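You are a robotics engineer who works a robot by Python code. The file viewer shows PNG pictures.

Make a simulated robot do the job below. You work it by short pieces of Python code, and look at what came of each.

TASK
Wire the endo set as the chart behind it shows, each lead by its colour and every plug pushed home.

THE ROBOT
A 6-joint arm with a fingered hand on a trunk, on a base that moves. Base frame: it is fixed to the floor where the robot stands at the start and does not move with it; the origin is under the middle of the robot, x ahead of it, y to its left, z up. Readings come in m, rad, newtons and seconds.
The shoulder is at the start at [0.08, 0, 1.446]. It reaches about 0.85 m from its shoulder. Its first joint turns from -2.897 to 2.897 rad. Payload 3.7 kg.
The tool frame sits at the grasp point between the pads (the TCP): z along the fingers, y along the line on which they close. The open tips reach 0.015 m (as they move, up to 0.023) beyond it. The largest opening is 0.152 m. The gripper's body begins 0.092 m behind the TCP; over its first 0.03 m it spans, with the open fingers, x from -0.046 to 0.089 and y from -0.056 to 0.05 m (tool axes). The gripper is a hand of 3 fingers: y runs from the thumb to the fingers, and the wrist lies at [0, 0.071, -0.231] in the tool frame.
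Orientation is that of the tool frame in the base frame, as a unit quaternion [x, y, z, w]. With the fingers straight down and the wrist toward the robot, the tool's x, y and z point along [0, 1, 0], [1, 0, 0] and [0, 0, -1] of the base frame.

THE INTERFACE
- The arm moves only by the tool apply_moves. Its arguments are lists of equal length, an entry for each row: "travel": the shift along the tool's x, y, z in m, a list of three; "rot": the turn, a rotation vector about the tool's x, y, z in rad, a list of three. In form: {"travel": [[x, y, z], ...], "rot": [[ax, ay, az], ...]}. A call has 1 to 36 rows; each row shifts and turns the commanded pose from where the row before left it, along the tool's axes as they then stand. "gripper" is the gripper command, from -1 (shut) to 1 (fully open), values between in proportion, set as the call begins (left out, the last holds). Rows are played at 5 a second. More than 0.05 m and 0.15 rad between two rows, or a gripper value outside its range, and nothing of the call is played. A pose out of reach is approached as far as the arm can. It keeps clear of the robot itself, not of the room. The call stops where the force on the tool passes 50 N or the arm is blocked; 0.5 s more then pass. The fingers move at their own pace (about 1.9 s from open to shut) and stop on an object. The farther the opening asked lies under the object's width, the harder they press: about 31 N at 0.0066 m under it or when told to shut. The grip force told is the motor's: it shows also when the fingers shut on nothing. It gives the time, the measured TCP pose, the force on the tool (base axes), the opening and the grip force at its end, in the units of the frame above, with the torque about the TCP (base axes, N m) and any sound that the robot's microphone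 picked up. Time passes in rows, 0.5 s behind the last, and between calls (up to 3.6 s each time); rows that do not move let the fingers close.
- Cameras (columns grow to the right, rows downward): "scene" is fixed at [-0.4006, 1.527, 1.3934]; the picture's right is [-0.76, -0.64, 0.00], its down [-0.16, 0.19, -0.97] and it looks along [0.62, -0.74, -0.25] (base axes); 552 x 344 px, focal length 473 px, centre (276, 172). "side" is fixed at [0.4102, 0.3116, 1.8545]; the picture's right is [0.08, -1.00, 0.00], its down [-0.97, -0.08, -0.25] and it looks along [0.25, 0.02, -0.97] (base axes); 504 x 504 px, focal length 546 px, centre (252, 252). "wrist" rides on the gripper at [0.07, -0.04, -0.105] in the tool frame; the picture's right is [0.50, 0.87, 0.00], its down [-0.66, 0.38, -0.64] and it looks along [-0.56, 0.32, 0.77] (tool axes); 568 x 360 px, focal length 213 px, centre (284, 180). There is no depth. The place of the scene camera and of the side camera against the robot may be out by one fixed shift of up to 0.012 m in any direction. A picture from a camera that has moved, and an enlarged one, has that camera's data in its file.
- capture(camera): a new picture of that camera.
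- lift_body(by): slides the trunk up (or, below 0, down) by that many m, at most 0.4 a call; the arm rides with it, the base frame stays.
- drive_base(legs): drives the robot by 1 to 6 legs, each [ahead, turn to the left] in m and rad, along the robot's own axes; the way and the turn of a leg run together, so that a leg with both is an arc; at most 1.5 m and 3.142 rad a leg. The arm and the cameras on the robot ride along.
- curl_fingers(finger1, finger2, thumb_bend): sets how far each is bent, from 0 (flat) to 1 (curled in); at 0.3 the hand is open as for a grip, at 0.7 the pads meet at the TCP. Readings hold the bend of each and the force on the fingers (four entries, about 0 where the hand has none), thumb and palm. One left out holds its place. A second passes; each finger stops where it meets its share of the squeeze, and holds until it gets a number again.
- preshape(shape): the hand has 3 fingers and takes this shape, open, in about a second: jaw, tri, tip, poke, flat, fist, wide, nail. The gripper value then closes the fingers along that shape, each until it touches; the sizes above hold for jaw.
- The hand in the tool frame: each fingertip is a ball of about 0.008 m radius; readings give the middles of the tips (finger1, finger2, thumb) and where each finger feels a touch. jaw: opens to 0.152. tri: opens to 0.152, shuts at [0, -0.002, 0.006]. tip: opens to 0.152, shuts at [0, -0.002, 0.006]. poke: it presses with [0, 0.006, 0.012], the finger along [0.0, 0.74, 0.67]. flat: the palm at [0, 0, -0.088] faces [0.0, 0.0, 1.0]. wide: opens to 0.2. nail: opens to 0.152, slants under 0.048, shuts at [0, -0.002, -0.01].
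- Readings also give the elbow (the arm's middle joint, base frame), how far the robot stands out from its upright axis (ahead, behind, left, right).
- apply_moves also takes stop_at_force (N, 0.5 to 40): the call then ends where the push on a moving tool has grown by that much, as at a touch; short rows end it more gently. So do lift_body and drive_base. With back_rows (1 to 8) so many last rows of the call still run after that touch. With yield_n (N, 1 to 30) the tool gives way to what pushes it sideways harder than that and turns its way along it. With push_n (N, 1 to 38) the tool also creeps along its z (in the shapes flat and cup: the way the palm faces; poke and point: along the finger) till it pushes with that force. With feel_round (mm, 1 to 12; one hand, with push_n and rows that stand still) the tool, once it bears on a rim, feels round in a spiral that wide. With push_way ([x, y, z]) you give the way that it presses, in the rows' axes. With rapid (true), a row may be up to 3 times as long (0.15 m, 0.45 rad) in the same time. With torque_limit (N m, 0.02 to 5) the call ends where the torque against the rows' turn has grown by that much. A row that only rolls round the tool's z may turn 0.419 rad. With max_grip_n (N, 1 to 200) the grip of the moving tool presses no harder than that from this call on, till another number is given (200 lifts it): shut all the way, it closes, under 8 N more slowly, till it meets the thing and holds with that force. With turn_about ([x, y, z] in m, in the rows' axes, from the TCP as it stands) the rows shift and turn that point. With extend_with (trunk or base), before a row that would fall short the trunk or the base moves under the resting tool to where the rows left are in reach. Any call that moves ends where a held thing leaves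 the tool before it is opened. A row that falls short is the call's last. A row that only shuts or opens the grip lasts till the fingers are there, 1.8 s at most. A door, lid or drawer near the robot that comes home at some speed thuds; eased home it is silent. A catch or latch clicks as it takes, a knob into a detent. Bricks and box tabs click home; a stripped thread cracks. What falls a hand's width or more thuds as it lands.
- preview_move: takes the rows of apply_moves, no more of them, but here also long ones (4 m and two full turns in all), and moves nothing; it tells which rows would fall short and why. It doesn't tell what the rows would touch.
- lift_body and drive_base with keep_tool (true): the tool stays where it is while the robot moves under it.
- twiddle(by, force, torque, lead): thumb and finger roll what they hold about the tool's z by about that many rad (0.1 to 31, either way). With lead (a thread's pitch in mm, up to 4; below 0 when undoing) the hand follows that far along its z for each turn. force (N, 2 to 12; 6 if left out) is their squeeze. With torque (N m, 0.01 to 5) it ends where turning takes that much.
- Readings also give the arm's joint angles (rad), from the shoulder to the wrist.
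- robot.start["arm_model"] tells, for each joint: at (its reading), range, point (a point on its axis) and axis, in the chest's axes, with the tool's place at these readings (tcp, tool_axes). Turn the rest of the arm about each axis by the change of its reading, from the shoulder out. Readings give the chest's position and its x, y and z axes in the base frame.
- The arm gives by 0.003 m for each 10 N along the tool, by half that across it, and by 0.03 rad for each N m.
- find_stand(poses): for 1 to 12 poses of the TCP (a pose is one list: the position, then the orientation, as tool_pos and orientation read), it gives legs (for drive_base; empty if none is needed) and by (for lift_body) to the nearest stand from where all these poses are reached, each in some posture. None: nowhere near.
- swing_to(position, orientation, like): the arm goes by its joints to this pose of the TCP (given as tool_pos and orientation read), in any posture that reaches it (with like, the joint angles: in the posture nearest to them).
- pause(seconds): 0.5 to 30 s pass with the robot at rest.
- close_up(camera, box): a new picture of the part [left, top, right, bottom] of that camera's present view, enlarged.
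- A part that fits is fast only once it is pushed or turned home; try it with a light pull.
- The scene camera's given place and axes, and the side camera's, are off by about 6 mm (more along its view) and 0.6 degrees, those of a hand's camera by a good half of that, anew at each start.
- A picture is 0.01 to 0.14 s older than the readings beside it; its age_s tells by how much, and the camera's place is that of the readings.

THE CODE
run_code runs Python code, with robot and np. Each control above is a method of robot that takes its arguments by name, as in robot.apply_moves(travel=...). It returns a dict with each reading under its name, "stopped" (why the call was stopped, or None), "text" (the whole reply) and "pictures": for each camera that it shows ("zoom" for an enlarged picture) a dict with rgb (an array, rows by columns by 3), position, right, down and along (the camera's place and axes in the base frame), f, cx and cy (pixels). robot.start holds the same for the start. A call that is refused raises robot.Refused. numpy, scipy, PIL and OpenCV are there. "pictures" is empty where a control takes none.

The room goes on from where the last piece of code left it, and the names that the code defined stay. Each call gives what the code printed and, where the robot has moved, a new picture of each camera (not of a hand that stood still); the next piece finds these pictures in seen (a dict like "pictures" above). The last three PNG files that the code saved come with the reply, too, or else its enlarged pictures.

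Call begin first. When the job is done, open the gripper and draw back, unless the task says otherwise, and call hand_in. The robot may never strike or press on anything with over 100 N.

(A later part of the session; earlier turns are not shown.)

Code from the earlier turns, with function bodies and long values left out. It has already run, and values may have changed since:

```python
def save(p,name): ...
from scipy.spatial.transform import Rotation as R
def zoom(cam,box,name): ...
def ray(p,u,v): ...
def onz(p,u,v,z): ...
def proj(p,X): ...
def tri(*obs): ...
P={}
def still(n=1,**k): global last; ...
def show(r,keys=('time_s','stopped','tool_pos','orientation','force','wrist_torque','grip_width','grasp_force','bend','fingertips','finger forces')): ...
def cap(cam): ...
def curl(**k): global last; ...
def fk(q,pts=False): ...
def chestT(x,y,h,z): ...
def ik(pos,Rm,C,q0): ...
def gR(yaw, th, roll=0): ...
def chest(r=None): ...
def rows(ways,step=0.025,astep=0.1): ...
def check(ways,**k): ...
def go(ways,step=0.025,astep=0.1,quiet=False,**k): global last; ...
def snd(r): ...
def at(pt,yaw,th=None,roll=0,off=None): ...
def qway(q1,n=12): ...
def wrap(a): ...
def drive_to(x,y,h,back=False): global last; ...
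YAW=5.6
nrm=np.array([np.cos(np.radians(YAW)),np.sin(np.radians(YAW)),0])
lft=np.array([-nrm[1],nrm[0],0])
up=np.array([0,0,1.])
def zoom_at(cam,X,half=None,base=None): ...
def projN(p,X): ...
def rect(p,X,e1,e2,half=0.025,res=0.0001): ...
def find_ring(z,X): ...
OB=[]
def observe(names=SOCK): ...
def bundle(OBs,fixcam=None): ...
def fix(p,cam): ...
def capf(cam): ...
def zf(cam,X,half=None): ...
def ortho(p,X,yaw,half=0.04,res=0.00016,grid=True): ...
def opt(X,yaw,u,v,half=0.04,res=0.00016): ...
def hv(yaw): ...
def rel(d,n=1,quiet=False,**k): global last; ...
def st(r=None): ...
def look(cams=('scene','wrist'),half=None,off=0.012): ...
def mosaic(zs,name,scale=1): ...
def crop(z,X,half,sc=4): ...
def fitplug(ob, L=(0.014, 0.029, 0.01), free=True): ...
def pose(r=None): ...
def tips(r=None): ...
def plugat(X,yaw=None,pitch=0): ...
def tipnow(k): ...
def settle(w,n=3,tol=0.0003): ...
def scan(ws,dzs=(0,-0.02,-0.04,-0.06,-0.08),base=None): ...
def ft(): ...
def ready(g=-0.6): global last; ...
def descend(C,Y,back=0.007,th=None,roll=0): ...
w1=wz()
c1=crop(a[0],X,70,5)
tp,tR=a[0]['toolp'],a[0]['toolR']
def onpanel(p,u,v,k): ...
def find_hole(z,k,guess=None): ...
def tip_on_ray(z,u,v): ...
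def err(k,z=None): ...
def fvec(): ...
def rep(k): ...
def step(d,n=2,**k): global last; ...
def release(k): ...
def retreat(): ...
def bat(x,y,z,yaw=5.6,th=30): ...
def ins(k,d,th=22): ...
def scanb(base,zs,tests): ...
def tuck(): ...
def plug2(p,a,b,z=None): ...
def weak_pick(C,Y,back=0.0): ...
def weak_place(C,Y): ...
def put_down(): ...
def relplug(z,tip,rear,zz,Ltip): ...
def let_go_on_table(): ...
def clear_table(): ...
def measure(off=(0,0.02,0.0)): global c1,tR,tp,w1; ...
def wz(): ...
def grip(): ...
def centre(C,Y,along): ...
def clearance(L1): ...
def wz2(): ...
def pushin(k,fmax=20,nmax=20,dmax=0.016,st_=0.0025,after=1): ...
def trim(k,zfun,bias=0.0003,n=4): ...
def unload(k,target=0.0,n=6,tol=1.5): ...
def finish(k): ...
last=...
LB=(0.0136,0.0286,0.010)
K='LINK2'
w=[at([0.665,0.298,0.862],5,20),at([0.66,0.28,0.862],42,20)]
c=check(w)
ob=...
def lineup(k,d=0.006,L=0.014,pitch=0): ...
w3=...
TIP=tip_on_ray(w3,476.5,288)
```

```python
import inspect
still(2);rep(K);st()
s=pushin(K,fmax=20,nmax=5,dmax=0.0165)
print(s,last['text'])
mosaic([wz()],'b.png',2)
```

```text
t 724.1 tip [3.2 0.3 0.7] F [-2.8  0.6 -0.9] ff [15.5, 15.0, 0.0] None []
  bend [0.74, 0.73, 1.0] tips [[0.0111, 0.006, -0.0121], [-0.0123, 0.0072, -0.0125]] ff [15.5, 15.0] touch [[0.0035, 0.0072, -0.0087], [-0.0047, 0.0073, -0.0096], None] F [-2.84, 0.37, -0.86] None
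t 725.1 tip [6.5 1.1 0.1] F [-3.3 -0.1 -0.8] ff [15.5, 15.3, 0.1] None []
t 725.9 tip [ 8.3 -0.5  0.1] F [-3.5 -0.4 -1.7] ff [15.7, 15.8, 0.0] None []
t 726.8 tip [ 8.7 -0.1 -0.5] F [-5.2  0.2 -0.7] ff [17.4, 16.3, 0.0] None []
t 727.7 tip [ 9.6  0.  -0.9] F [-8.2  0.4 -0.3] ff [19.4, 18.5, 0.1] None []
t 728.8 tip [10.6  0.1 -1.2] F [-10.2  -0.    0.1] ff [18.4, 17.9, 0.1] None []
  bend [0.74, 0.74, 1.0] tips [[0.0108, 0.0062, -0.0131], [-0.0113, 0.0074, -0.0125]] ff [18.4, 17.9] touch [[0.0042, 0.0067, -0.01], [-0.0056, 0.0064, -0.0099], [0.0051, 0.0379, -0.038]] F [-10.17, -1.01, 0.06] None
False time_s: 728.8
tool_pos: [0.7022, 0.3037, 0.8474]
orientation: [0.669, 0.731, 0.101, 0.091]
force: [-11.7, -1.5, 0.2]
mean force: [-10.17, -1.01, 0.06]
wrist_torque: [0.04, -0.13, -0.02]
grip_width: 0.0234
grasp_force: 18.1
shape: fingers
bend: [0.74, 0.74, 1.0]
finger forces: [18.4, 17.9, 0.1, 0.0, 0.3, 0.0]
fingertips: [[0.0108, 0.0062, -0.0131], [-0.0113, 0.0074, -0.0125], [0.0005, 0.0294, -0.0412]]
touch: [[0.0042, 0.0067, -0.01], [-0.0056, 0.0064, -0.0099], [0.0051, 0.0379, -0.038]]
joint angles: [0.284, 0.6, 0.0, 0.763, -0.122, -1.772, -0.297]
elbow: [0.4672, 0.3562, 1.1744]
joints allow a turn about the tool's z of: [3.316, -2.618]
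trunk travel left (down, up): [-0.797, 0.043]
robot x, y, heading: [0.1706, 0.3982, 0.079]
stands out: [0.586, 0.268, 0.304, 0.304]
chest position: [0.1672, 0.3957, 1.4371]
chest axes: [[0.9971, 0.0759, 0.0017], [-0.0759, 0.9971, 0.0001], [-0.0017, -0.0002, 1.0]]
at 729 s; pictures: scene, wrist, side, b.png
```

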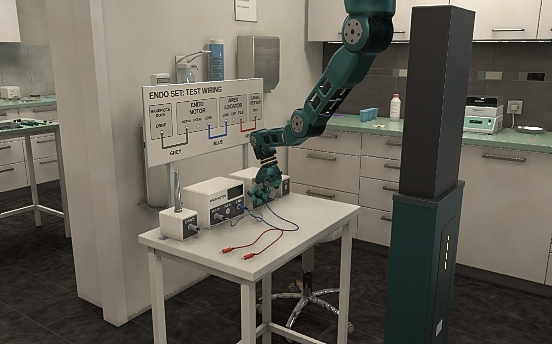

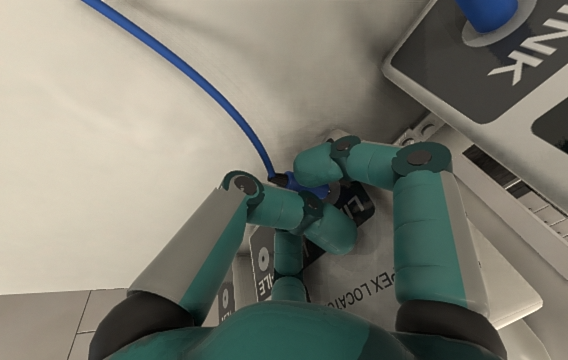

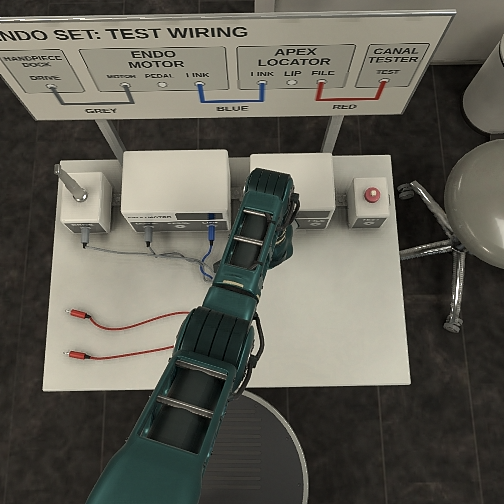

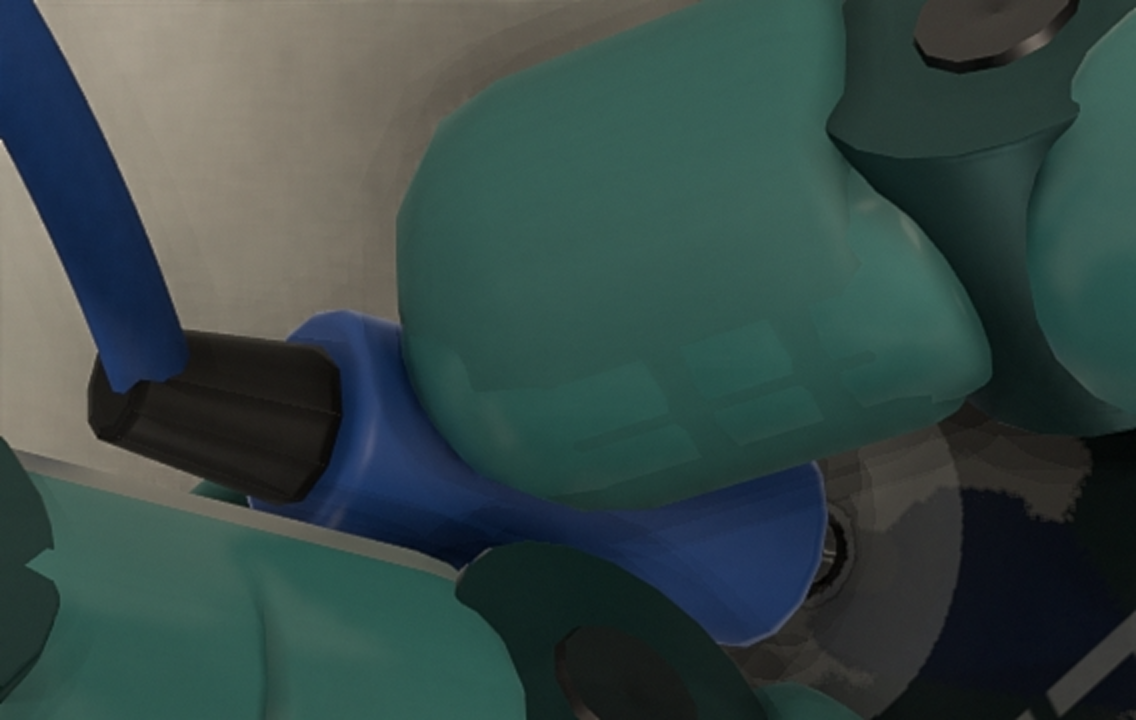

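```python
for i in range(3):
    s=pushin(K,fmax=22,nmax=1,dmax=0.0165)
    if s or last['finger forces'][2]>4: break
print(s)
mosaic([wz()],'b.png',2)
```

```text
t 729.8 tip [11.1  0.9 -0.2] F [-12.8  -0.1   0.6] ff [16.7, 16.5, 0.0] None []
  bend [0.74, 0.74, 1.0] tips [[0.0108, 0.0062, -0.0131], [-0.0113, 0.0074, -0.0125]] ff [16.7, 16.5] touch [[0.0045, 0.0061, -0.01], [-0.0062, 0.0077, -0.0103], None] F [-12.77, -1.37, 0.57] None
t 731.1 tip [12.6  0.1 -0.6] F [-14.8   0.3   1. ] ff [12.2, 12.1, 0.0] None []
  bend [0.74, 0.74, 1.0] tips [[0.0108, 0.0062, -0.0131], [-0.0128, 0.0068, -0.0119]] ff [12.2, 12.1] touch [[0.0049, 0.0068, -0.01], [-0.0058, 0.0067, -0.0103], [0.0033, 0.0371, -0.04]] F [-14.73, -1.19, 0.98] None
t 732.4 tip [13.4 -0.8 -0.2] F [-19.9   0.3   2.3] ff [13.7, 21.4, 0.0] None []
  bend [0.74, 0.74, 1.0] tips [[0.0108, 0.0062, -0.0131], [-0.012, 0.0071, -0.0125]] ff [13.7, 21.4] touch [[0.0053, 0.0069, -0.0104], [-0.0062, 0.007, -0.0111], None] F [-19.8, -1.68, 2.31] None
False
at 732 s; pictures: scene, wrist, side, b.png
```

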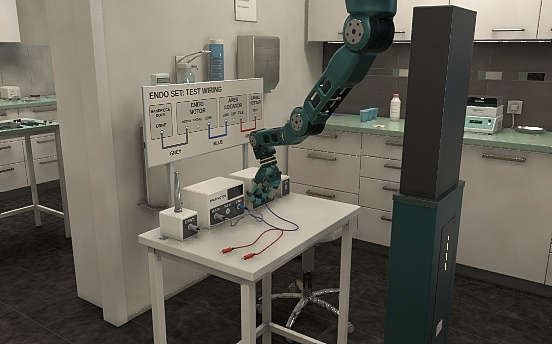

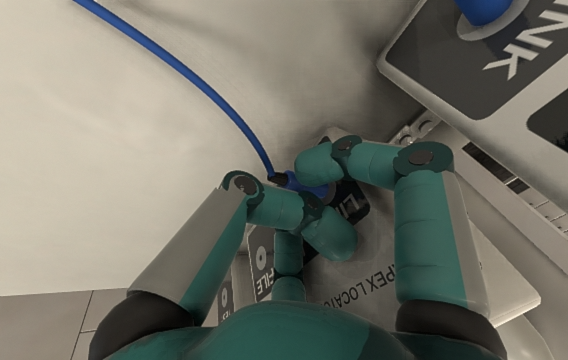

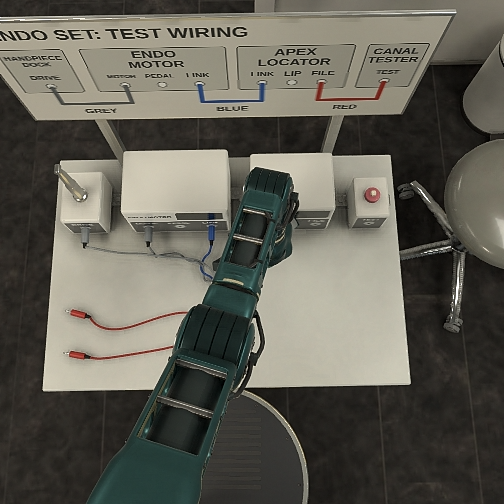

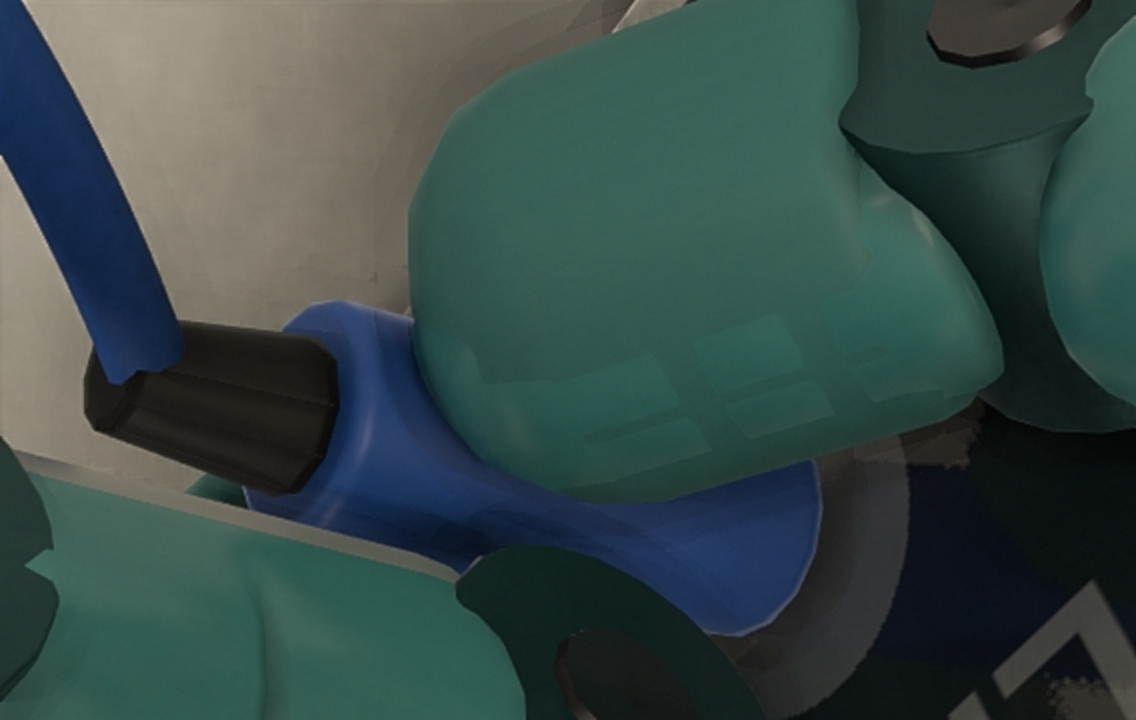

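```python
X=P[K]-nrm*0.01
c1=crop(zf('scene',X),X,60,7);mosaic([c1],'a.png')
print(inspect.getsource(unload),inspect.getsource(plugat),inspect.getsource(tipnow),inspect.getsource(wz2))
mosaic([wz2()],'b.png',2)
```

```text
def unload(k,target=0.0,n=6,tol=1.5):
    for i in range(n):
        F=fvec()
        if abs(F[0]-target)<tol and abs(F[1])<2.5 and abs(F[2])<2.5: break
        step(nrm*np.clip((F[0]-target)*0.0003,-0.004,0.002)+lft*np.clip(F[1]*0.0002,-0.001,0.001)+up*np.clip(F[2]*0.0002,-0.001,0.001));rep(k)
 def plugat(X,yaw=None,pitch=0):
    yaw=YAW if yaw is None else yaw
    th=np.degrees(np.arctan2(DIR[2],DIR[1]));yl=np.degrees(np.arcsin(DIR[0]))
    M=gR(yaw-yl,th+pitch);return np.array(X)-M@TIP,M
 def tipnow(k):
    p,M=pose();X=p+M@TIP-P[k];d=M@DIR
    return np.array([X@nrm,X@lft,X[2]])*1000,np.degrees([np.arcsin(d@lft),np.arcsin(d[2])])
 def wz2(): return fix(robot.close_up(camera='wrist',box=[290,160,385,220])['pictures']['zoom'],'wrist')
at 732 s; pictures: a.png, b.png
```

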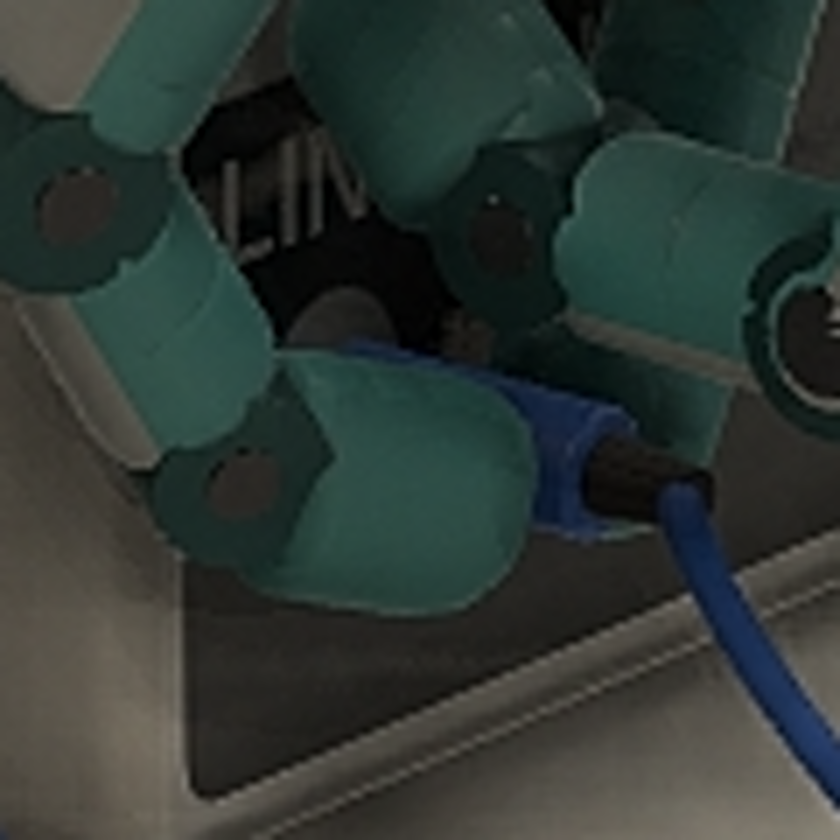

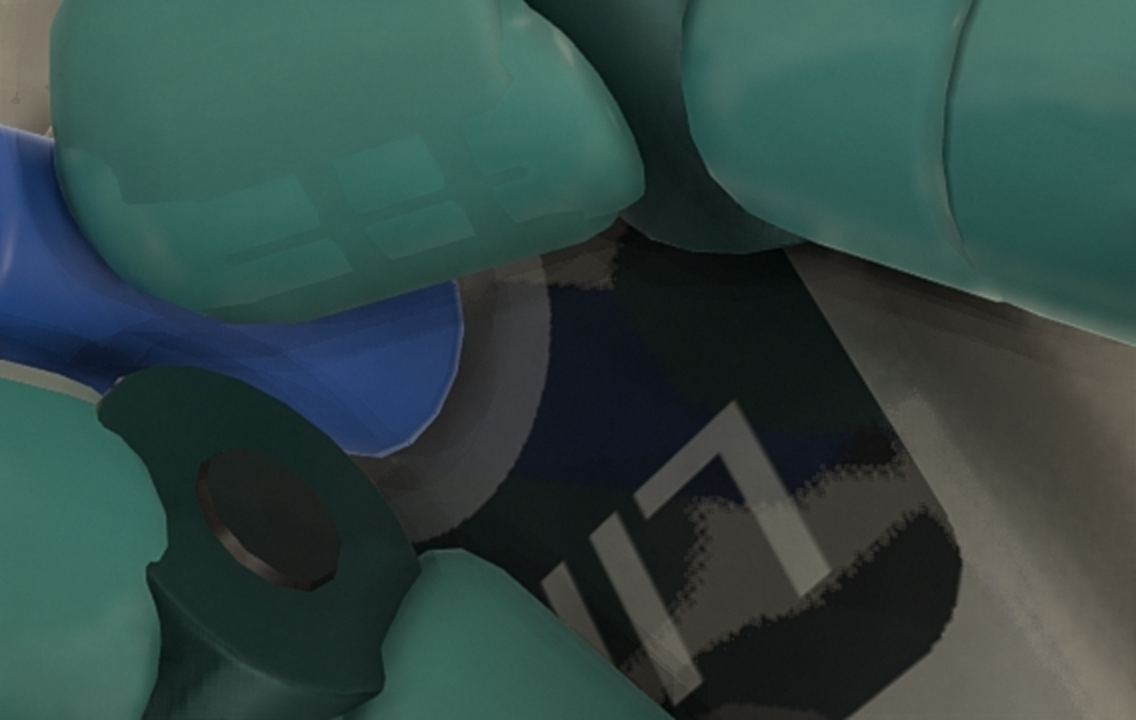

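```python
unload(K,-4,4,2.0)
p,M=pose();C0=np.array([0,0.007,-0.0105]);X=p+M@C0
th0=np.degrees(np.arcsin(M[:,2]@nrm));print('theta',th0, M[:,1])
Rl=R.from_rotvec(-lft*np.radians(5)).as_matrix()
M2=Rl@M;print('new theta',np.degrees(np.arcsin(M2[:,2]@nrm)))
w=[(X-M2@C0,M2)];print(check(w))
```

```text
t 733.3 tip [13.1  0.6  0.5] F [-11.4  -1.   -1. ] ff [11.1, 16.6, 0.0] None ['heard: snap']
t 734.2 tip [13.6  0.3 -0.2] F [-8.8 -0.9 -1.6] ff [9.9, 14.3, 0.1] None []
t 735.5 tip [14.   0.2  1.1] F [-7.5  0.4  0.5] ff [7.7, 8.3, 0.0] None []
t 736.7 tip [13.3 -0.1  1.2] F [-6.7  0.2  0.8] ff [8.0, 9.8, 0.1] None []
theta 16.12009116228457 [0.9571 0.0827 0.2777]
new theta 21.119993890013543
(np.float64(0.0), array([ 0.3 ,  0.51,  0.  ,  0.94, -0.1 , -1.76, -0.31]))
at 737 s; pictures: scene, wrist, side
```

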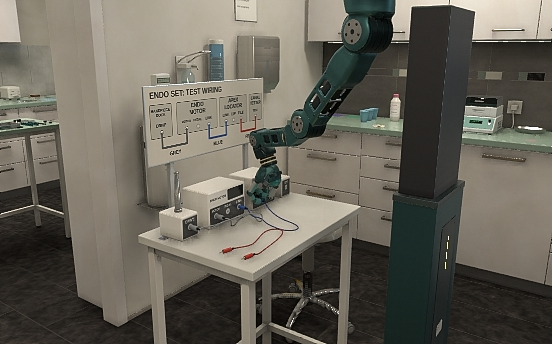

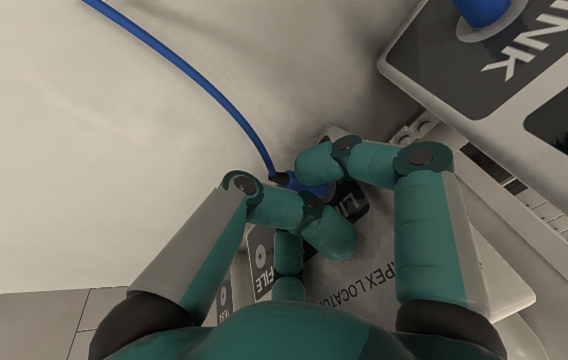

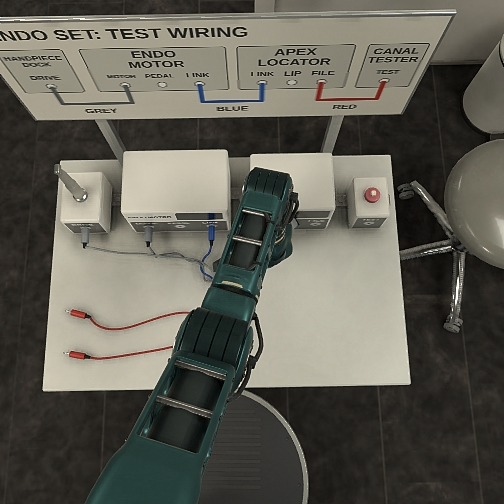

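```python
for i in range(2):
    step(nrm*0.001);rep(K)
mosaic([wz()],'a.png',2)
ok=finish(K);print(ok)
X=P[K]-nrm*0.01
c1=crop(zf('scene',X),X,60,7);mosaic([c1],'b.png')
```

```text
t 737.6 tip [14.3  0.3  1.3] F [-6.3  0.  -0.2] ff [7.8, 9.9, 0.1] None []
t 738.5 tip [14.5  0.3  1.3] F [-7.6  0.5  0.3] ff [8.1, 10.4, 0.0] None []
t 739.4 tip [14.4  0.4  1.4] F [-4.8  0.9 -0.1] ff [7.7, 9.4, 0.0] None []
t 740.3 tip [13.7 -1.2  2. ] F [-0.9 -0.6  0. ] ff [6.0, 7.3, 0.0] None []
pull
t 741.6 tip [12.4 -0.9  1.2] F [0.4 0.6 0.5] ff [5.5, 5.2, 0.1] None []
t 742.5 tip [11.8  0.3 -0.3] F [2.5 0.3 0.9] ff [5.2, 5.3, 0.1] None []
relax
t 743.4 tip [11.8  0.3 -0.2] F [2.8 0.1 0.4] ff [5.2, 5.3, 0.0] None []
t 744.3 tip [12.   0.3 -0.4] F [ 0.4 -0.   0.8] ff [5.6, 5.8, 0.0] None []
  bend [0.69, 0.69, 1.0] tips [[0.0177, 0.0108, -0.0057], [-0.0166, 0.0098, -0.0073]] ff [0.0, 1.4] touch [None, [-0.0515, 0.0388, -0.0414], None] F [-0.74, 0.49, 0.06] None
  bend [0.63, 0.66, 1.0] tips [[0.0233, 0.013, -0.004], [-0.0202, 0.0122, -0.006]] ff [0.0, 1.4] touch [None, [-0.0387, 0.0312, -0.0127], [0.004, 0.038, -0.039]] F [-1.92, 0.28, -0.5] None
  bend [0.58, 0.64, 1.0] tips [[0.0302, 0.0161, -0.0025], [-0.0226, 0.0129, -0.0047]] ff [0.0, 2.4] touch [None, [-0.0412, 0.0326, -0.0126], None] F [-1.7, 0.2, -0.2] stopped in row 2: the held thing left the tool; the commanded pose is now the measured one
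  bend [0.55, 0.62, 1.0] tips [[0.0337, 0.0193, 0.0004], [-0.025, 0.014, -0.0041]] ff [0.1, 1.4] touch [None, [-0.0418, 0.0329, -0.0117], None] F [-0.6, -0.3, 0.1] None
  bend [0.56, 0.6, 1.0] tips [[0.0327, 0.019, 0.0005], [-0.0272, 0.0158, -0.0026]] ff [0.0, 0.0] touch None F [0.5, 0.5, 0.5] None
t 751.5 None [0.6902, 0.3037, 0.8836] F [-0.1, -0.3, 0.0] ff [0.0, 0.0] []
  bend [0.57, 0.6, 1.0] tips [[0.0293, 0.0175, 0.0032], [-0.0262, 0.0154, 0.0018]] ff [0.0, 0.0] touch None F [-0.1, -0.3, 0.0] None
True
at 751 s; pictures: scene, wrist, side, a.png, b.png
```

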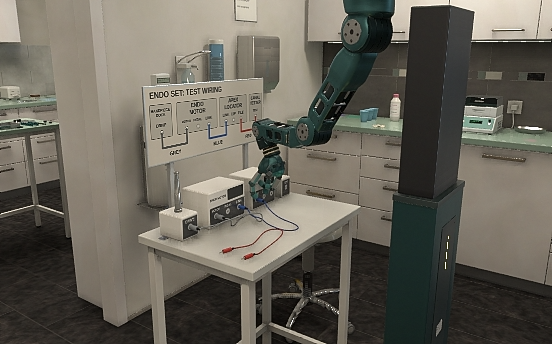

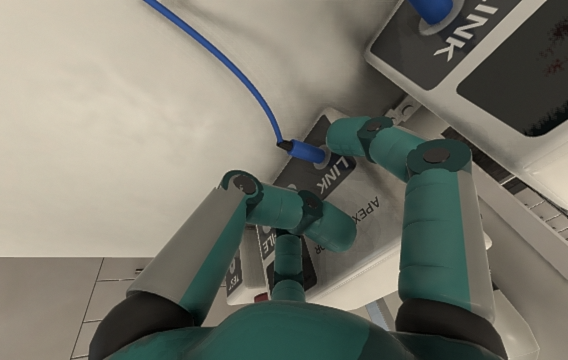

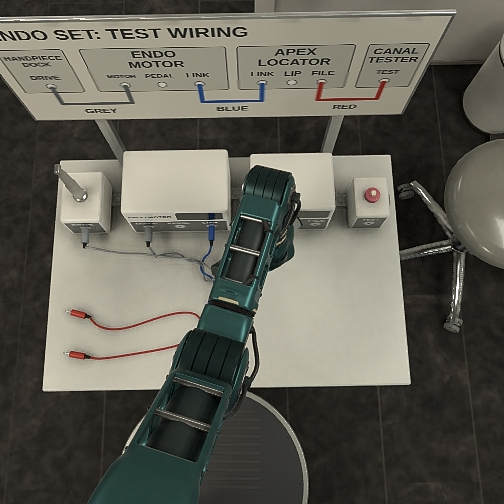

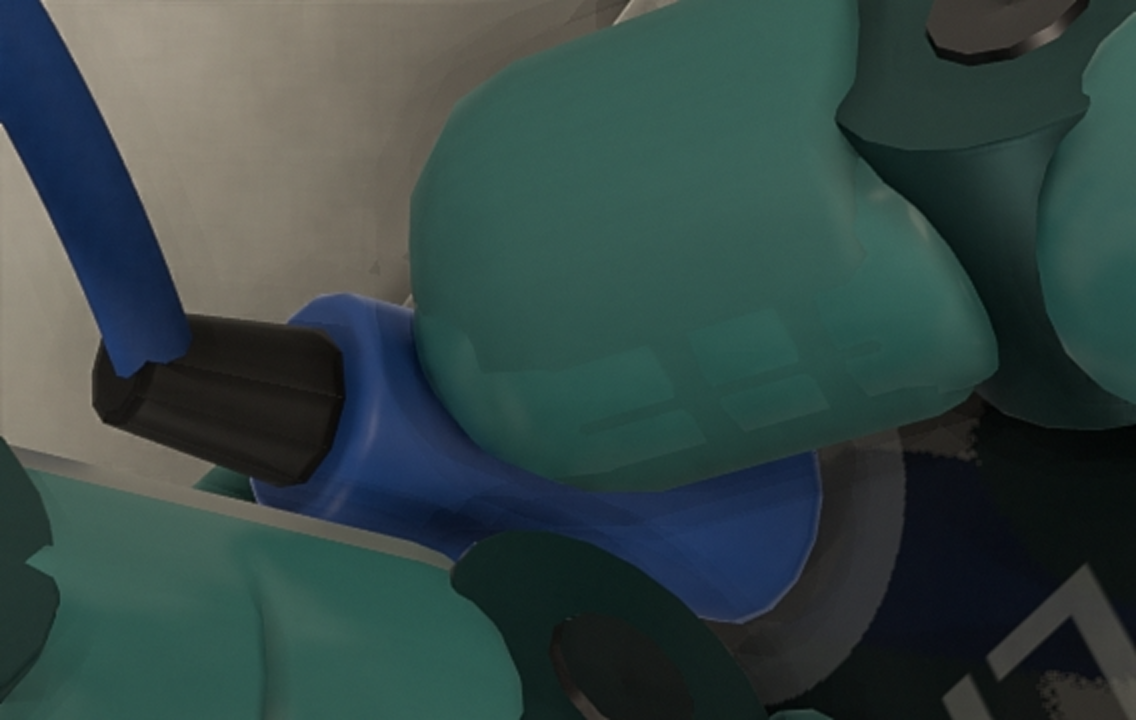

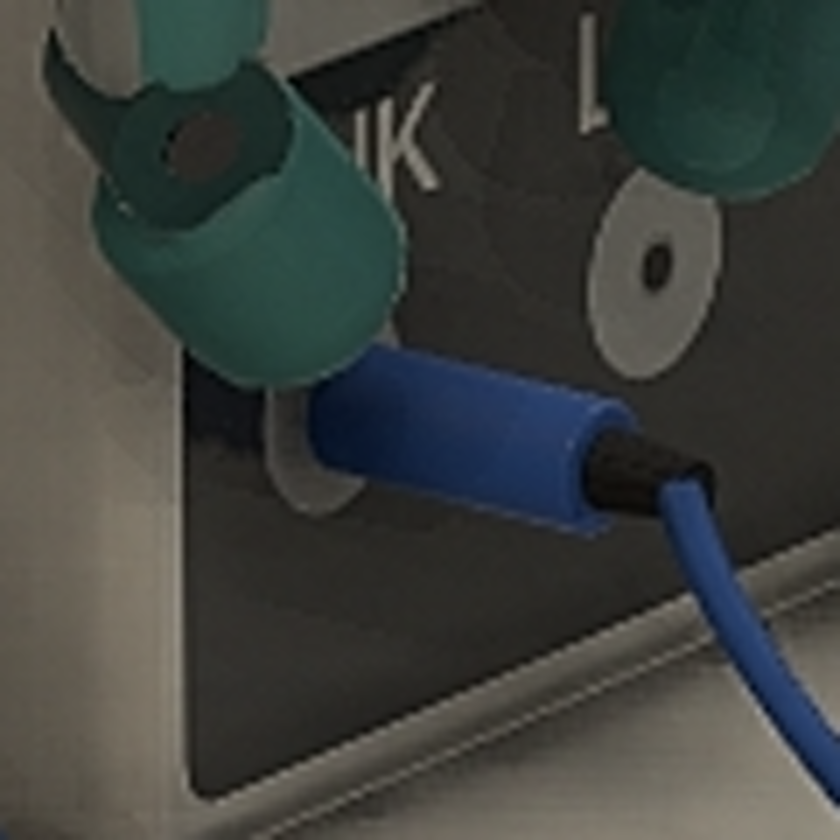

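```python
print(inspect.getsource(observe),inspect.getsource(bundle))
w=[at([0.665,0.30,0.91],YAW,33)];print(check(w))
go(w,step=0.012,stop_at_force=5);still(2)
ims=[]
for k in ['LINK1','LINK2']:
    X=P[k]-nrm*0.015
    ims.append(crop(zf('scene',X),X,60,5))
mosaic(ims,'a.png')
X=P['LINK2']-nrm*0.015
mosaic([zf('wrist',X)],'b.png',2)
```

```text
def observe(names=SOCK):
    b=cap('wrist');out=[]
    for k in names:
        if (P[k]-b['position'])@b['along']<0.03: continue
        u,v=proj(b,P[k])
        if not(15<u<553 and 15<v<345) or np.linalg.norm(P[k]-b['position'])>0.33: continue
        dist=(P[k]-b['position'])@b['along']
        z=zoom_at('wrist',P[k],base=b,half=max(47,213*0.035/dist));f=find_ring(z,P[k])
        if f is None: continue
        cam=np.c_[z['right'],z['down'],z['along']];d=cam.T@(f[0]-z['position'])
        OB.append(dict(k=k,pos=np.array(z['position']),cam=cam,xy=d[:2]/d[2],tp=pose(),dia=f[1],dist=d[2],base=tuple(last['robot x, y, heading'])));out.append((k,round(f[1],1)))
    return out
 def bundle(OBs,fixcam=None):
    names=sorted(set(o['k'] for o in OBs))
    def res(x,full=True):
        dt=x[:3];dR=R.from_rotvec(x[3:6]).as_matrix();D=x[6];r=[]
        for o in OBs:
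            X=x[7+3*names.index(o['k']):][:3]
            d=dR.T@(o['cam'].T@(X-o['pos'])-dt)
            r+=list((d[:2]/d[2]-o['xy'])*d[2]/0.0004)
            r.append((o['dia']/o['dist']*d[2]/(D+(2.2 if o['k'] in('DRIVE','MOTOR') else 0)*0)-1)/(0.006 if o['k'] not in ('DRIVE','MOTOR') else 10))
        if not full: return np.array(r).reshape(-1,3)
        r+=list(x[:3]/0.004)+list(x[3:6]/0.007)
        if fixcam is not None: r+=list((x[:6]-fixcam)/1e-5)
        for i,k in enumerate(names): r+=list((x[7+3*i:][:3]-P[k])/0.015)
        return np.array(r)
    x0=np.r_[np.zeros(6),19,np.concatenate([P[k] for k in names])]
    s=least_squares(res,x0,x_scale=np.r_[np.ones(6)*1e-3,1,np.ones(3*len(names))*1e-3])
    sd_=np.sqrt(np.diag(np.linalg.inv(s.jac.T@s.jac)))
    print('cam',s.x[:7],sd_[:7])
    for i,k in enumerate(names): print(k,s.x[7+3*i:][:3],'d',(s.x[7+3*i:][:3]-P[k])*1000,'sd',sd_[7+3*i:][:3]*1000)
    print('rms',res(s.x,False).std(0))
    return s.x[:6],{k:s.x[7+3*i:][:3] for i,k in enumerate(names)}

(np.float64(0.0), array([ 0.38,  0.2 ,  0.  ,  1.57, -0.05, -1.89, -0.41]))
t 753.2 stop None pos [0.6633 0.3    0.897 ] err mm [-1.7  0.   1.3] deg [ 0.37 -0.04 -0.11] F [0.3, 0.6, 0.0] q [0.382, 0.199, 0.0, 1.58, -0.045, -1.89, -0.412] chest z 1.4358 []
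at 754 s; pictures: scene, wrist, side, a.png, b.png
```

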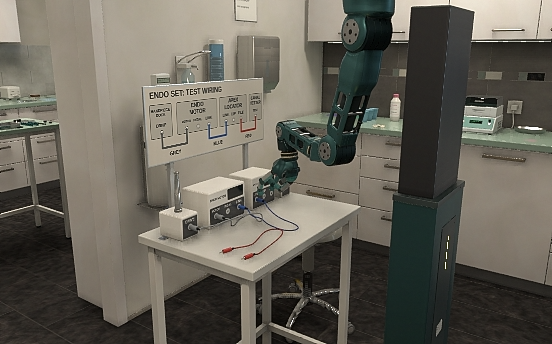

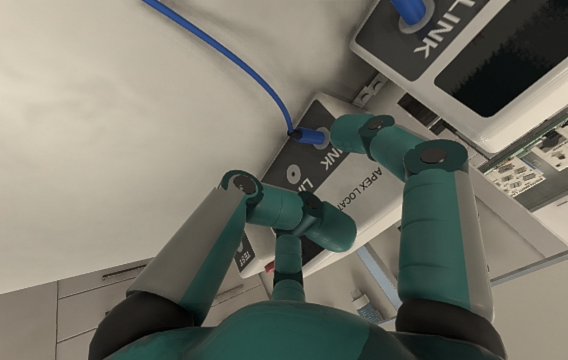

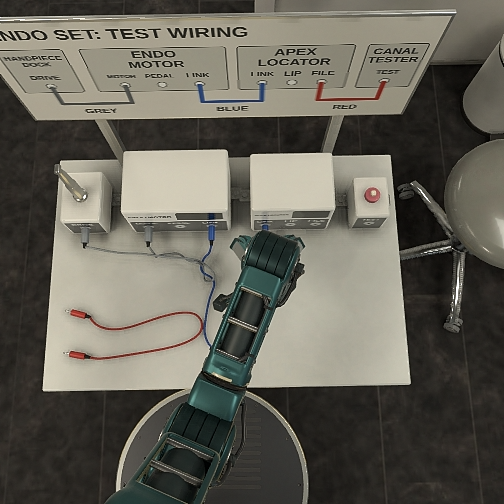

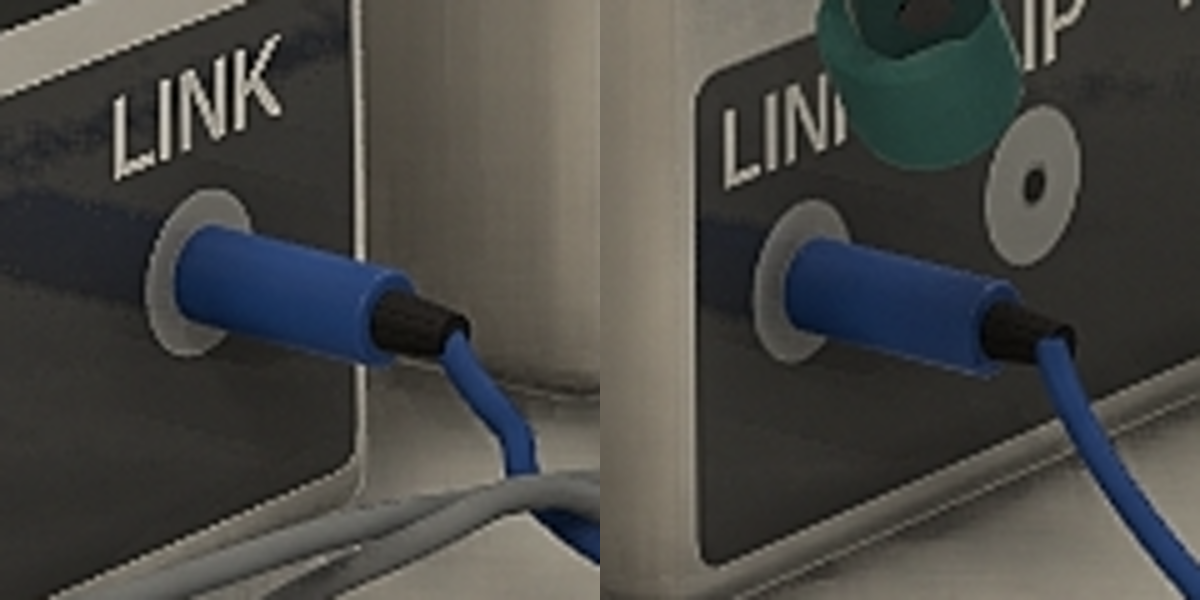

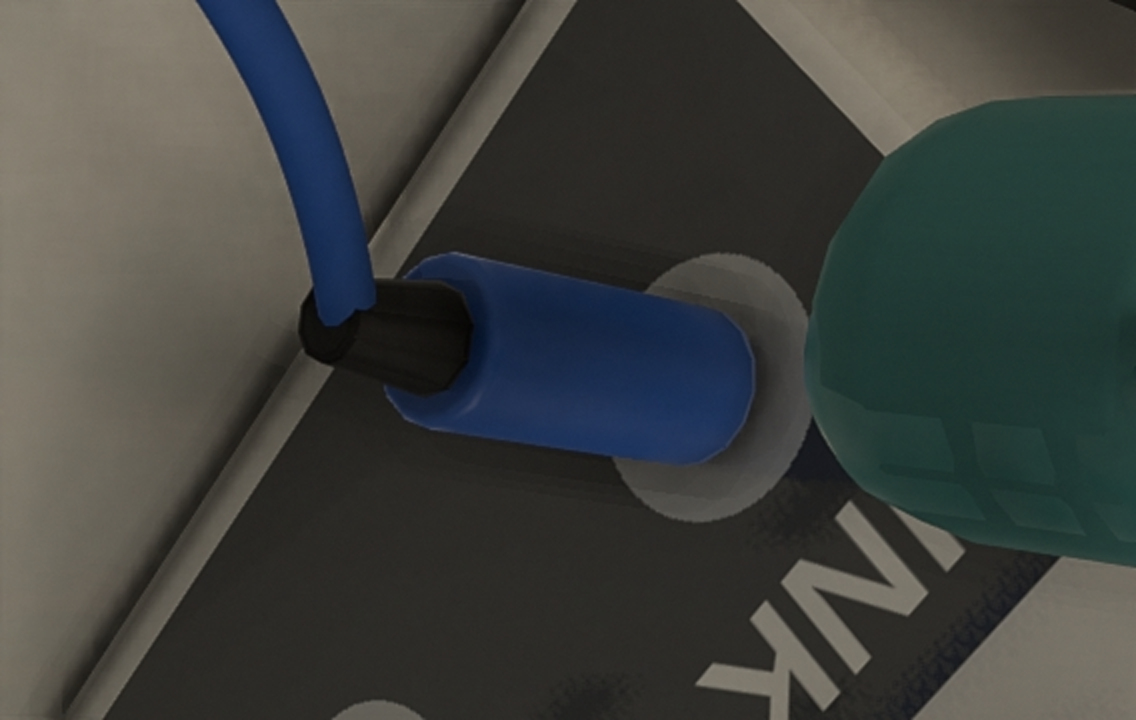

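```python
T={}
for k in ['FILE','TEST']:
    T[k+'in']=at(P[k]-nrm*0.015,YAW,18)
    T[k+'in24']=at(P[k]-nrm*0.015,YAW,24)
    T[k+'up']=at(P[k]-nrm*0.03+up*0.035,YAW,18)
T['r1']=at([0.537,0.648,0.825],70,25);T['r2']=at([0.465,0.635,0.825],85,25);T['r2h']=at([0.465,0.635,0.875],85,26)
for b in [(0.1706,0.398,0.077),(0.175,0.33,0.07),(0.175,0.27,0.07)]:
    scanb(b,[1.436,1.41,1.38],T)
print(last['stands out'])
X=np.array([0.55,0.40,0.8183]);p=capf('side');mosaic([ortho(p,X,0,0.36,0.0008)],'a.png')
```

```text
(0.1706, 0.398, 0.077) 1.436 FILEin:X6(0.24/-1.41) FILEin24:0.56/-1.50 FILEup:0.79/-1.78 TESTin:X39(0.24/-1.30) TESTin24:X29(0.24/-1.23) TESTup:X18(0.24/-1.41) r1:1.34/-1.72 r2:1.56/-1.73 r2h:1.76/-1.90
(0.1706, 0.398, 0.077) 1.41 FILEin:0.53/-1.64 FILEin24:0.79/-1.66 FILEup:0.94/-1.90 TESTin:X28(0.24/-1.37) TESTin24:X18(0.24/-1.31) TESTup:X9(0.24/-1.49) r1:1.46/-1.82 r2:1.67/-1.83 r2h:1.86/-2.00
(0.1706, 0.398, 0.077) 1.38 FILEin:0.78/-1.82 FILEin24:0.96/-1.81 FILEup:X2(1.05/-2.01) TESTin:X18(0.24/-1.46) TESTin24:X7(0.24/-1.39) TESTup:0.35/-1.63 r1:1.58/-1.93 r2:1.78/-1.94 r2h:X15(1.97/-2.01)
(0.175, 0.33, 0.07) 1.436 FILEin:0.66/-1.67 FILEin24:0.87/-1.66 FILEup:1.02/-1.91 TESTin:X16(0.24/-1.38) TESTin24:X5(0.24/-1.31) TESTup:0.55/-1.65 r1:1.13/-1.67 r2:1.38/-1.73 r2h:1.60/-1.90
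(0.175, 0.33, 0.07) 1.41 FILEin:0.86/-1.82 FILEin24:1.02/-1.79 FILEup:X1(1.13/-2.01) TESTin:X6(0.24/-1.45) TESTin24:0.55/-1.54 TESTup:0.76/-1.81 r1:1.27/-1.78 r2:1.50/-1.83 r2h:1.70/-2.00
(0.175, 0.33, 0.07) 1.38 FILEin:1.02/-1.95 FILEin24:1.16/-1.91 FILEup:X23(1.18/-2.01) TESTin:0.54/-1.69 TESTin24:0.80/-1.72 TESTup:0.92/-1.94 r1:1.39/-1.90 r2:1.62/-1.94 r2h:X17(1.81/-2.01)
(0.175, 0.27, 0.07) 1.436 FILEin:0.80/-1.75 FILEin24:0.97/-1.72 FILEup:1.11/-1.96 TESTin:X3(0.24/-1.43) TESTin24:0.65/-1.55 TESTup:0.84/-1.82 r1:0.83/-1.56 r2:1.16/-1.67 r2h:1.40/-1.86
(0.175, 0.27, 0.07) 1.41 FILEin:0.96/-1.88 FILEin24:1.11/-1.83 FILEup:X11(1.18/-2.01) TESTin:0.62/-1.69 TESTin24:0.85/-1.70 TESTup:0.98/-1.93 r1:1.00/-1.70 r2:1.28/-1.78 r2h:1.50/-1.96
(0.175, 0.27, 0.07) 1.38 FILEin:1.10/-2.00 FILEin24:1.24/-1.95 FILEup:X33(1.27/-2.01) TESTin:0.84/-1.86 TESTin24:1.01/-1.84 TESTup:X8(1.06/-2.01) r1:1.16/-1.83 r2:1.41/-1.90 r2h:X11(1.60/-2.01)
[0.518, 0.268, 0.304, 0.304]
at 754 s; pictures: a.png
```

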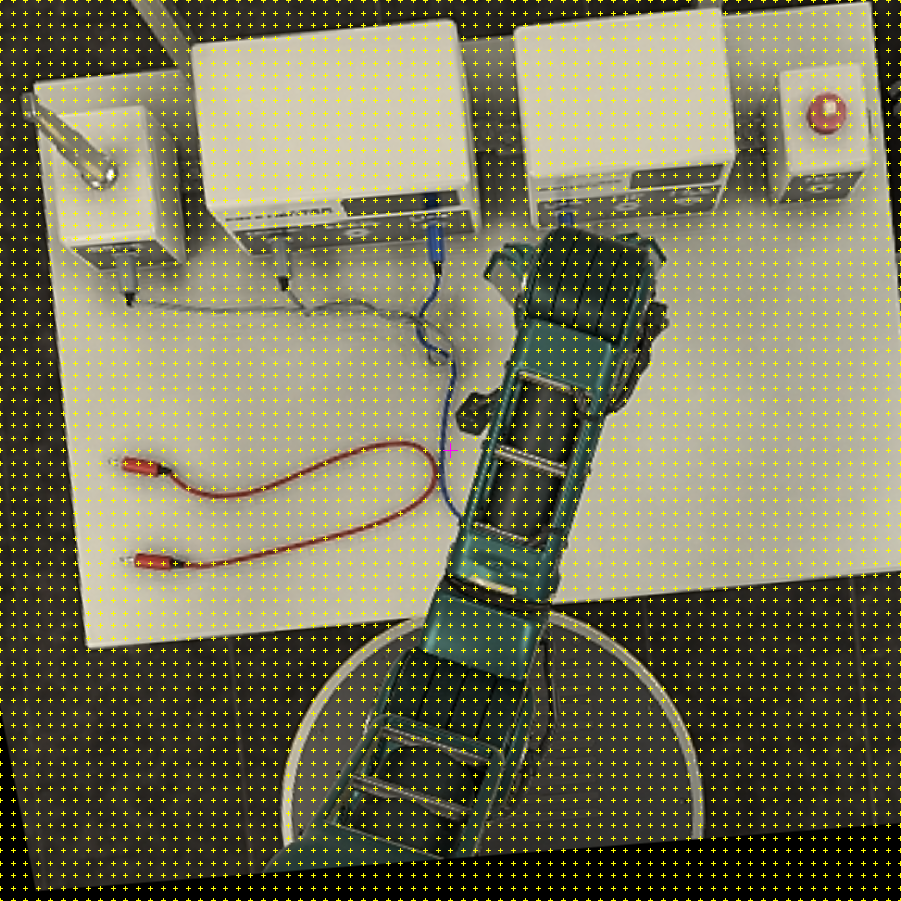

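```python
w=[at([0.62,0.33,0.915],YAW,40)];print(check(w));go(w)
if tuck():
    drive_to(0.178,0.265,0.07)
print(last['text'])
```

```text
(np.float64(0.0), array([ 0.36, -0.02,  0.  ,  1.83, -0.  , -1.81, -0.38]))
t 754.8 stop None pos [0.622  0.3306 0.9009] err mm [0.3 0.5 0.1] deg [-0.27  0.03 -0.18] F [-0.9, 0.6, 0.1] q [0.353, -0.021, 0.0, 1.831, -0.007, -1.808, -0.37] chest z 1.4358 []
(np.float64(0.0), array([-0.01, -0.09,  0.  ,  1.85,  0.  , -1.76,  0.01]))
t 756.2 stop None pos [0.61   0.4316 0.8854] err mm [-1.1 -1.5 -0.4] deg [-0.48 -0.14 -0.  ] F [-0.2, -0.1, -0.2] q [-0.014, -0.093, 0.0, 1.845, -0.009, -1.747, 0.01] chest z 1.4367 []
[0.474, 0.268, 0.304, 0.304]
None [0.1729, 0.2622, 0.025] [0.6137, 0.2742, 0.8831] [0.1703, 0.2648, 1.4371] []
time_s: 765.2
tool_pos: [0.6137, 0.2742, 0.8831]
orientation: [0.657, 0.671, 0.245, 0.24]
force: [0.1, 0.0, 0.2]
wrist_torque: [0.03, -0.01, 0.01]
grip_width: 0.0424
grasp_force: 0.0
shape: fingers
bend: [0.55, 0.55, 1.0]
finger forces: [0.0, 0.0, 0.0, 0.0, 0.0, 0.1]
fingertips: [[0.0324, 0.0177, 0.0055], [-0.0316, 0.0183, 0.0055], [0.0002, 0.0289, -0.04]]
joint angles: [-0.005, -0.093, 0.0, 1.843, -0.002, -1.747, 0.003]
elbow: [0.2539, 0.2634, 1.0945]
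trunk travel left (down, up): [-0.797, 0.043]
robot x, y, heading: [0.1729, 0.2622, 0.025]
stands out: [0.473, 0.268, 0.304, 0.304]
chest position: [0.1703, 0.2648, 1.4371]
chest axes: [[0.9998, 0.0202, 0.0], [-0.0202, 0.9998, -0.0001], [0.0, 0.0001, 1.0]]
at 765 s; pictures: scene, wrist, side
```

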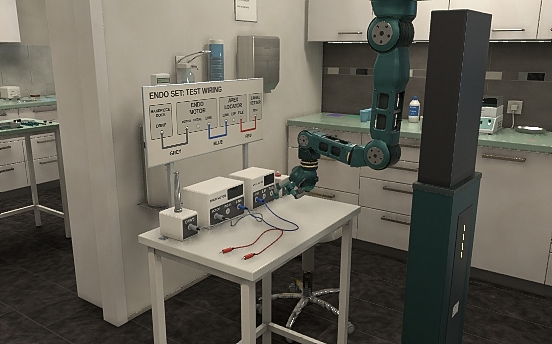

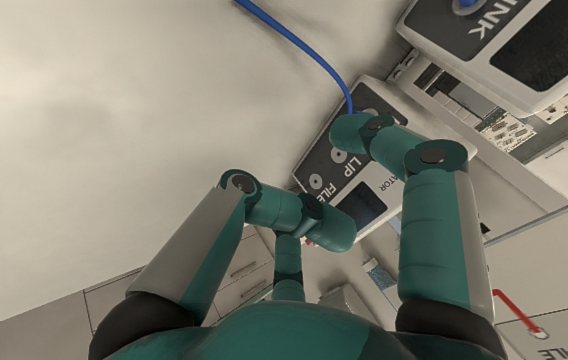

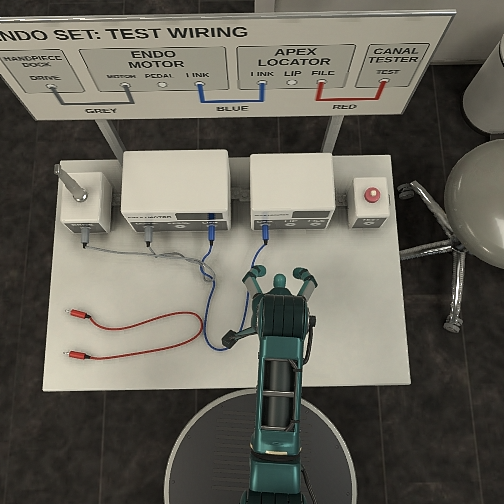

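```python
n0=len(OB)
print(observe(['FILE','TEST','LIP'] if 'LIP' in P else ['FILE','TEST']))
for X,Y,th in [([0.66,0.19,0.90],YAW,36),([0.68,0.15,0.885],YAW,30),([0.68,0.09,0.885],YAW,33),([0.64,0.12,0.90],YAW,38)]:
    w=[at(X,Y,th)];c=check(w)
    if c[0]>0.001: print('skip',c);continue
    go(w,stop_at_force=6);still(2)
    print(observe(['FILE','TEST']))
cm,PP=bundle(OB)
print(P)
```

```text
[('FILE', 19.9)]
t 769.6 stop None pos [0.6594 0.1895 0.8858] err mm [-1.3 -0.6  0.1] deg [ 0.09 -0.05 -0.18] F [0.7, 0.5, -0.1] q [0.264, 0.124, 0.0, 1.621, -0.023, -1.808, -0.344] chest z 1.4371 []
[]
t 772.3 stop None pos [0.6824 0.1532 0.8695] err mm [ 3.1  3.3 -1.2] deg [-0.02 -0.01  0.45] F [-0.4, 0.6, -0.2] q [0.321, 0.288, 0.0, 1.356, -0.072, -1.803, -0.417] chest z 1.4371 []
[]
t 775.7 stop None pos [0.6779 0.0895 0.8695] err mm [-2.1 -0.5 -1.2] deg [-0.2   0.18  0.02] F [-0.3, 0.5, 0.0] q [0.483, 0.323, 0.0, 1.299, -0.07, -1.724, -0.567] chest z 1.4371 []
[]
t 778.7 stop None pos [0.6401 0.1185 0.8876] err mm [-1.1 -1.6  1.9] deg [ 0.26  0.06 -0.05] F [0.1, 0.3, -0.1] q [0.494, 0.126, 0.0, 1.616, -0.014, -1.773, -0.572] chest z 1.4371 []
[('FILE', 20.0), ('TEST', 19.9)]
cam [-0.003   0.0007  0.0021 -0.0001 -0.0054 -0.0089 20.1109] [0.0007 0.0008 0.0005 0.0019 0.0024 0.0015 0.0417]
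DRIVE [0.6939 0.6487 0.8571] d [-0.3403  0.1638 -0.0558] sd [1.0454 0.6906 1.0108]
FILE [0.7379 0.2126 0.8568] d [-0.0805  0.5805  0.6345] sd [0.3617 0.5375 0.8354]
LINK1 [0.718  0.4091 0.857 ] d [-0.3143  0.1793 -0.0363] sd [0.6194 0.5765 0.8874]
LINK2 [0.7286 0.308  0.8571] d [-0.1289  0.1317 -0.068 ] sd [0.3872 0.529  0.8101]
LIP [0.7325 0.2605 0.8569] d [-0.1868  0.0165  0.0614] sd [0.6732 0.7496 0.8889]
MOTOR [0.7058 0.529  0.8569] d [-0.5854  0.1445  0.1175] sd [0.5883 0.5716 0.9191]
PEDAL [0.7121 0.469  0.8563] d [-0.5186  0.1144  0.0446] sd [0.5497 0.5271 0.9033]
TEST [0.7487 0.111  0.8571] d [ 1.1521 -0.914   0.8564] sd [0.6673 0.6459 0.8886]
rms [1.1967 1.0156 0.5232]
{'DRIVE': array([0.6943, 0.6485, 0.8571]), 'MOTOR': array([0.7064, 0.5288, 0.8568]), 'PEDAL': array([0.7127, 0.4689, 0.8563]), 'LINK1': array([0.7183, 0.4089, 0.8571]), 'LINK2': array([0.7287, 0.3078, 0.8571]), 'LIP': array([0.7327, 0.2604, 0.8569]), 'FILE': array([0.738 , 0.212 , 0.8562]), 'TEST': array([0.7476, 0.1119, 0.8562]), 'r1tip': array([0.6601, 0.6565, 0.824 ]), 'r1back': array([0.6371, 0.6106, 0.824 ]), 'r2tip': array([0.627 , 0.6743, 0.8237]), 'r2back': array([0.6034, 0.629 , 0.8247]), 'g1back': array([0.6826, 0.1512, 0.8227]), 'g2back': array([0.6498, 0.1319, 0.8231]), 'b1back': array([0.5897, 0.1043, 0.8216]), 'b2back': array([0.5516, 0.0972, 0.8238])}
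at 779 s; pictures: scene, wrist, side, 1835_zoom.png, 1842_zoom.png, 1844_zoom.png
```

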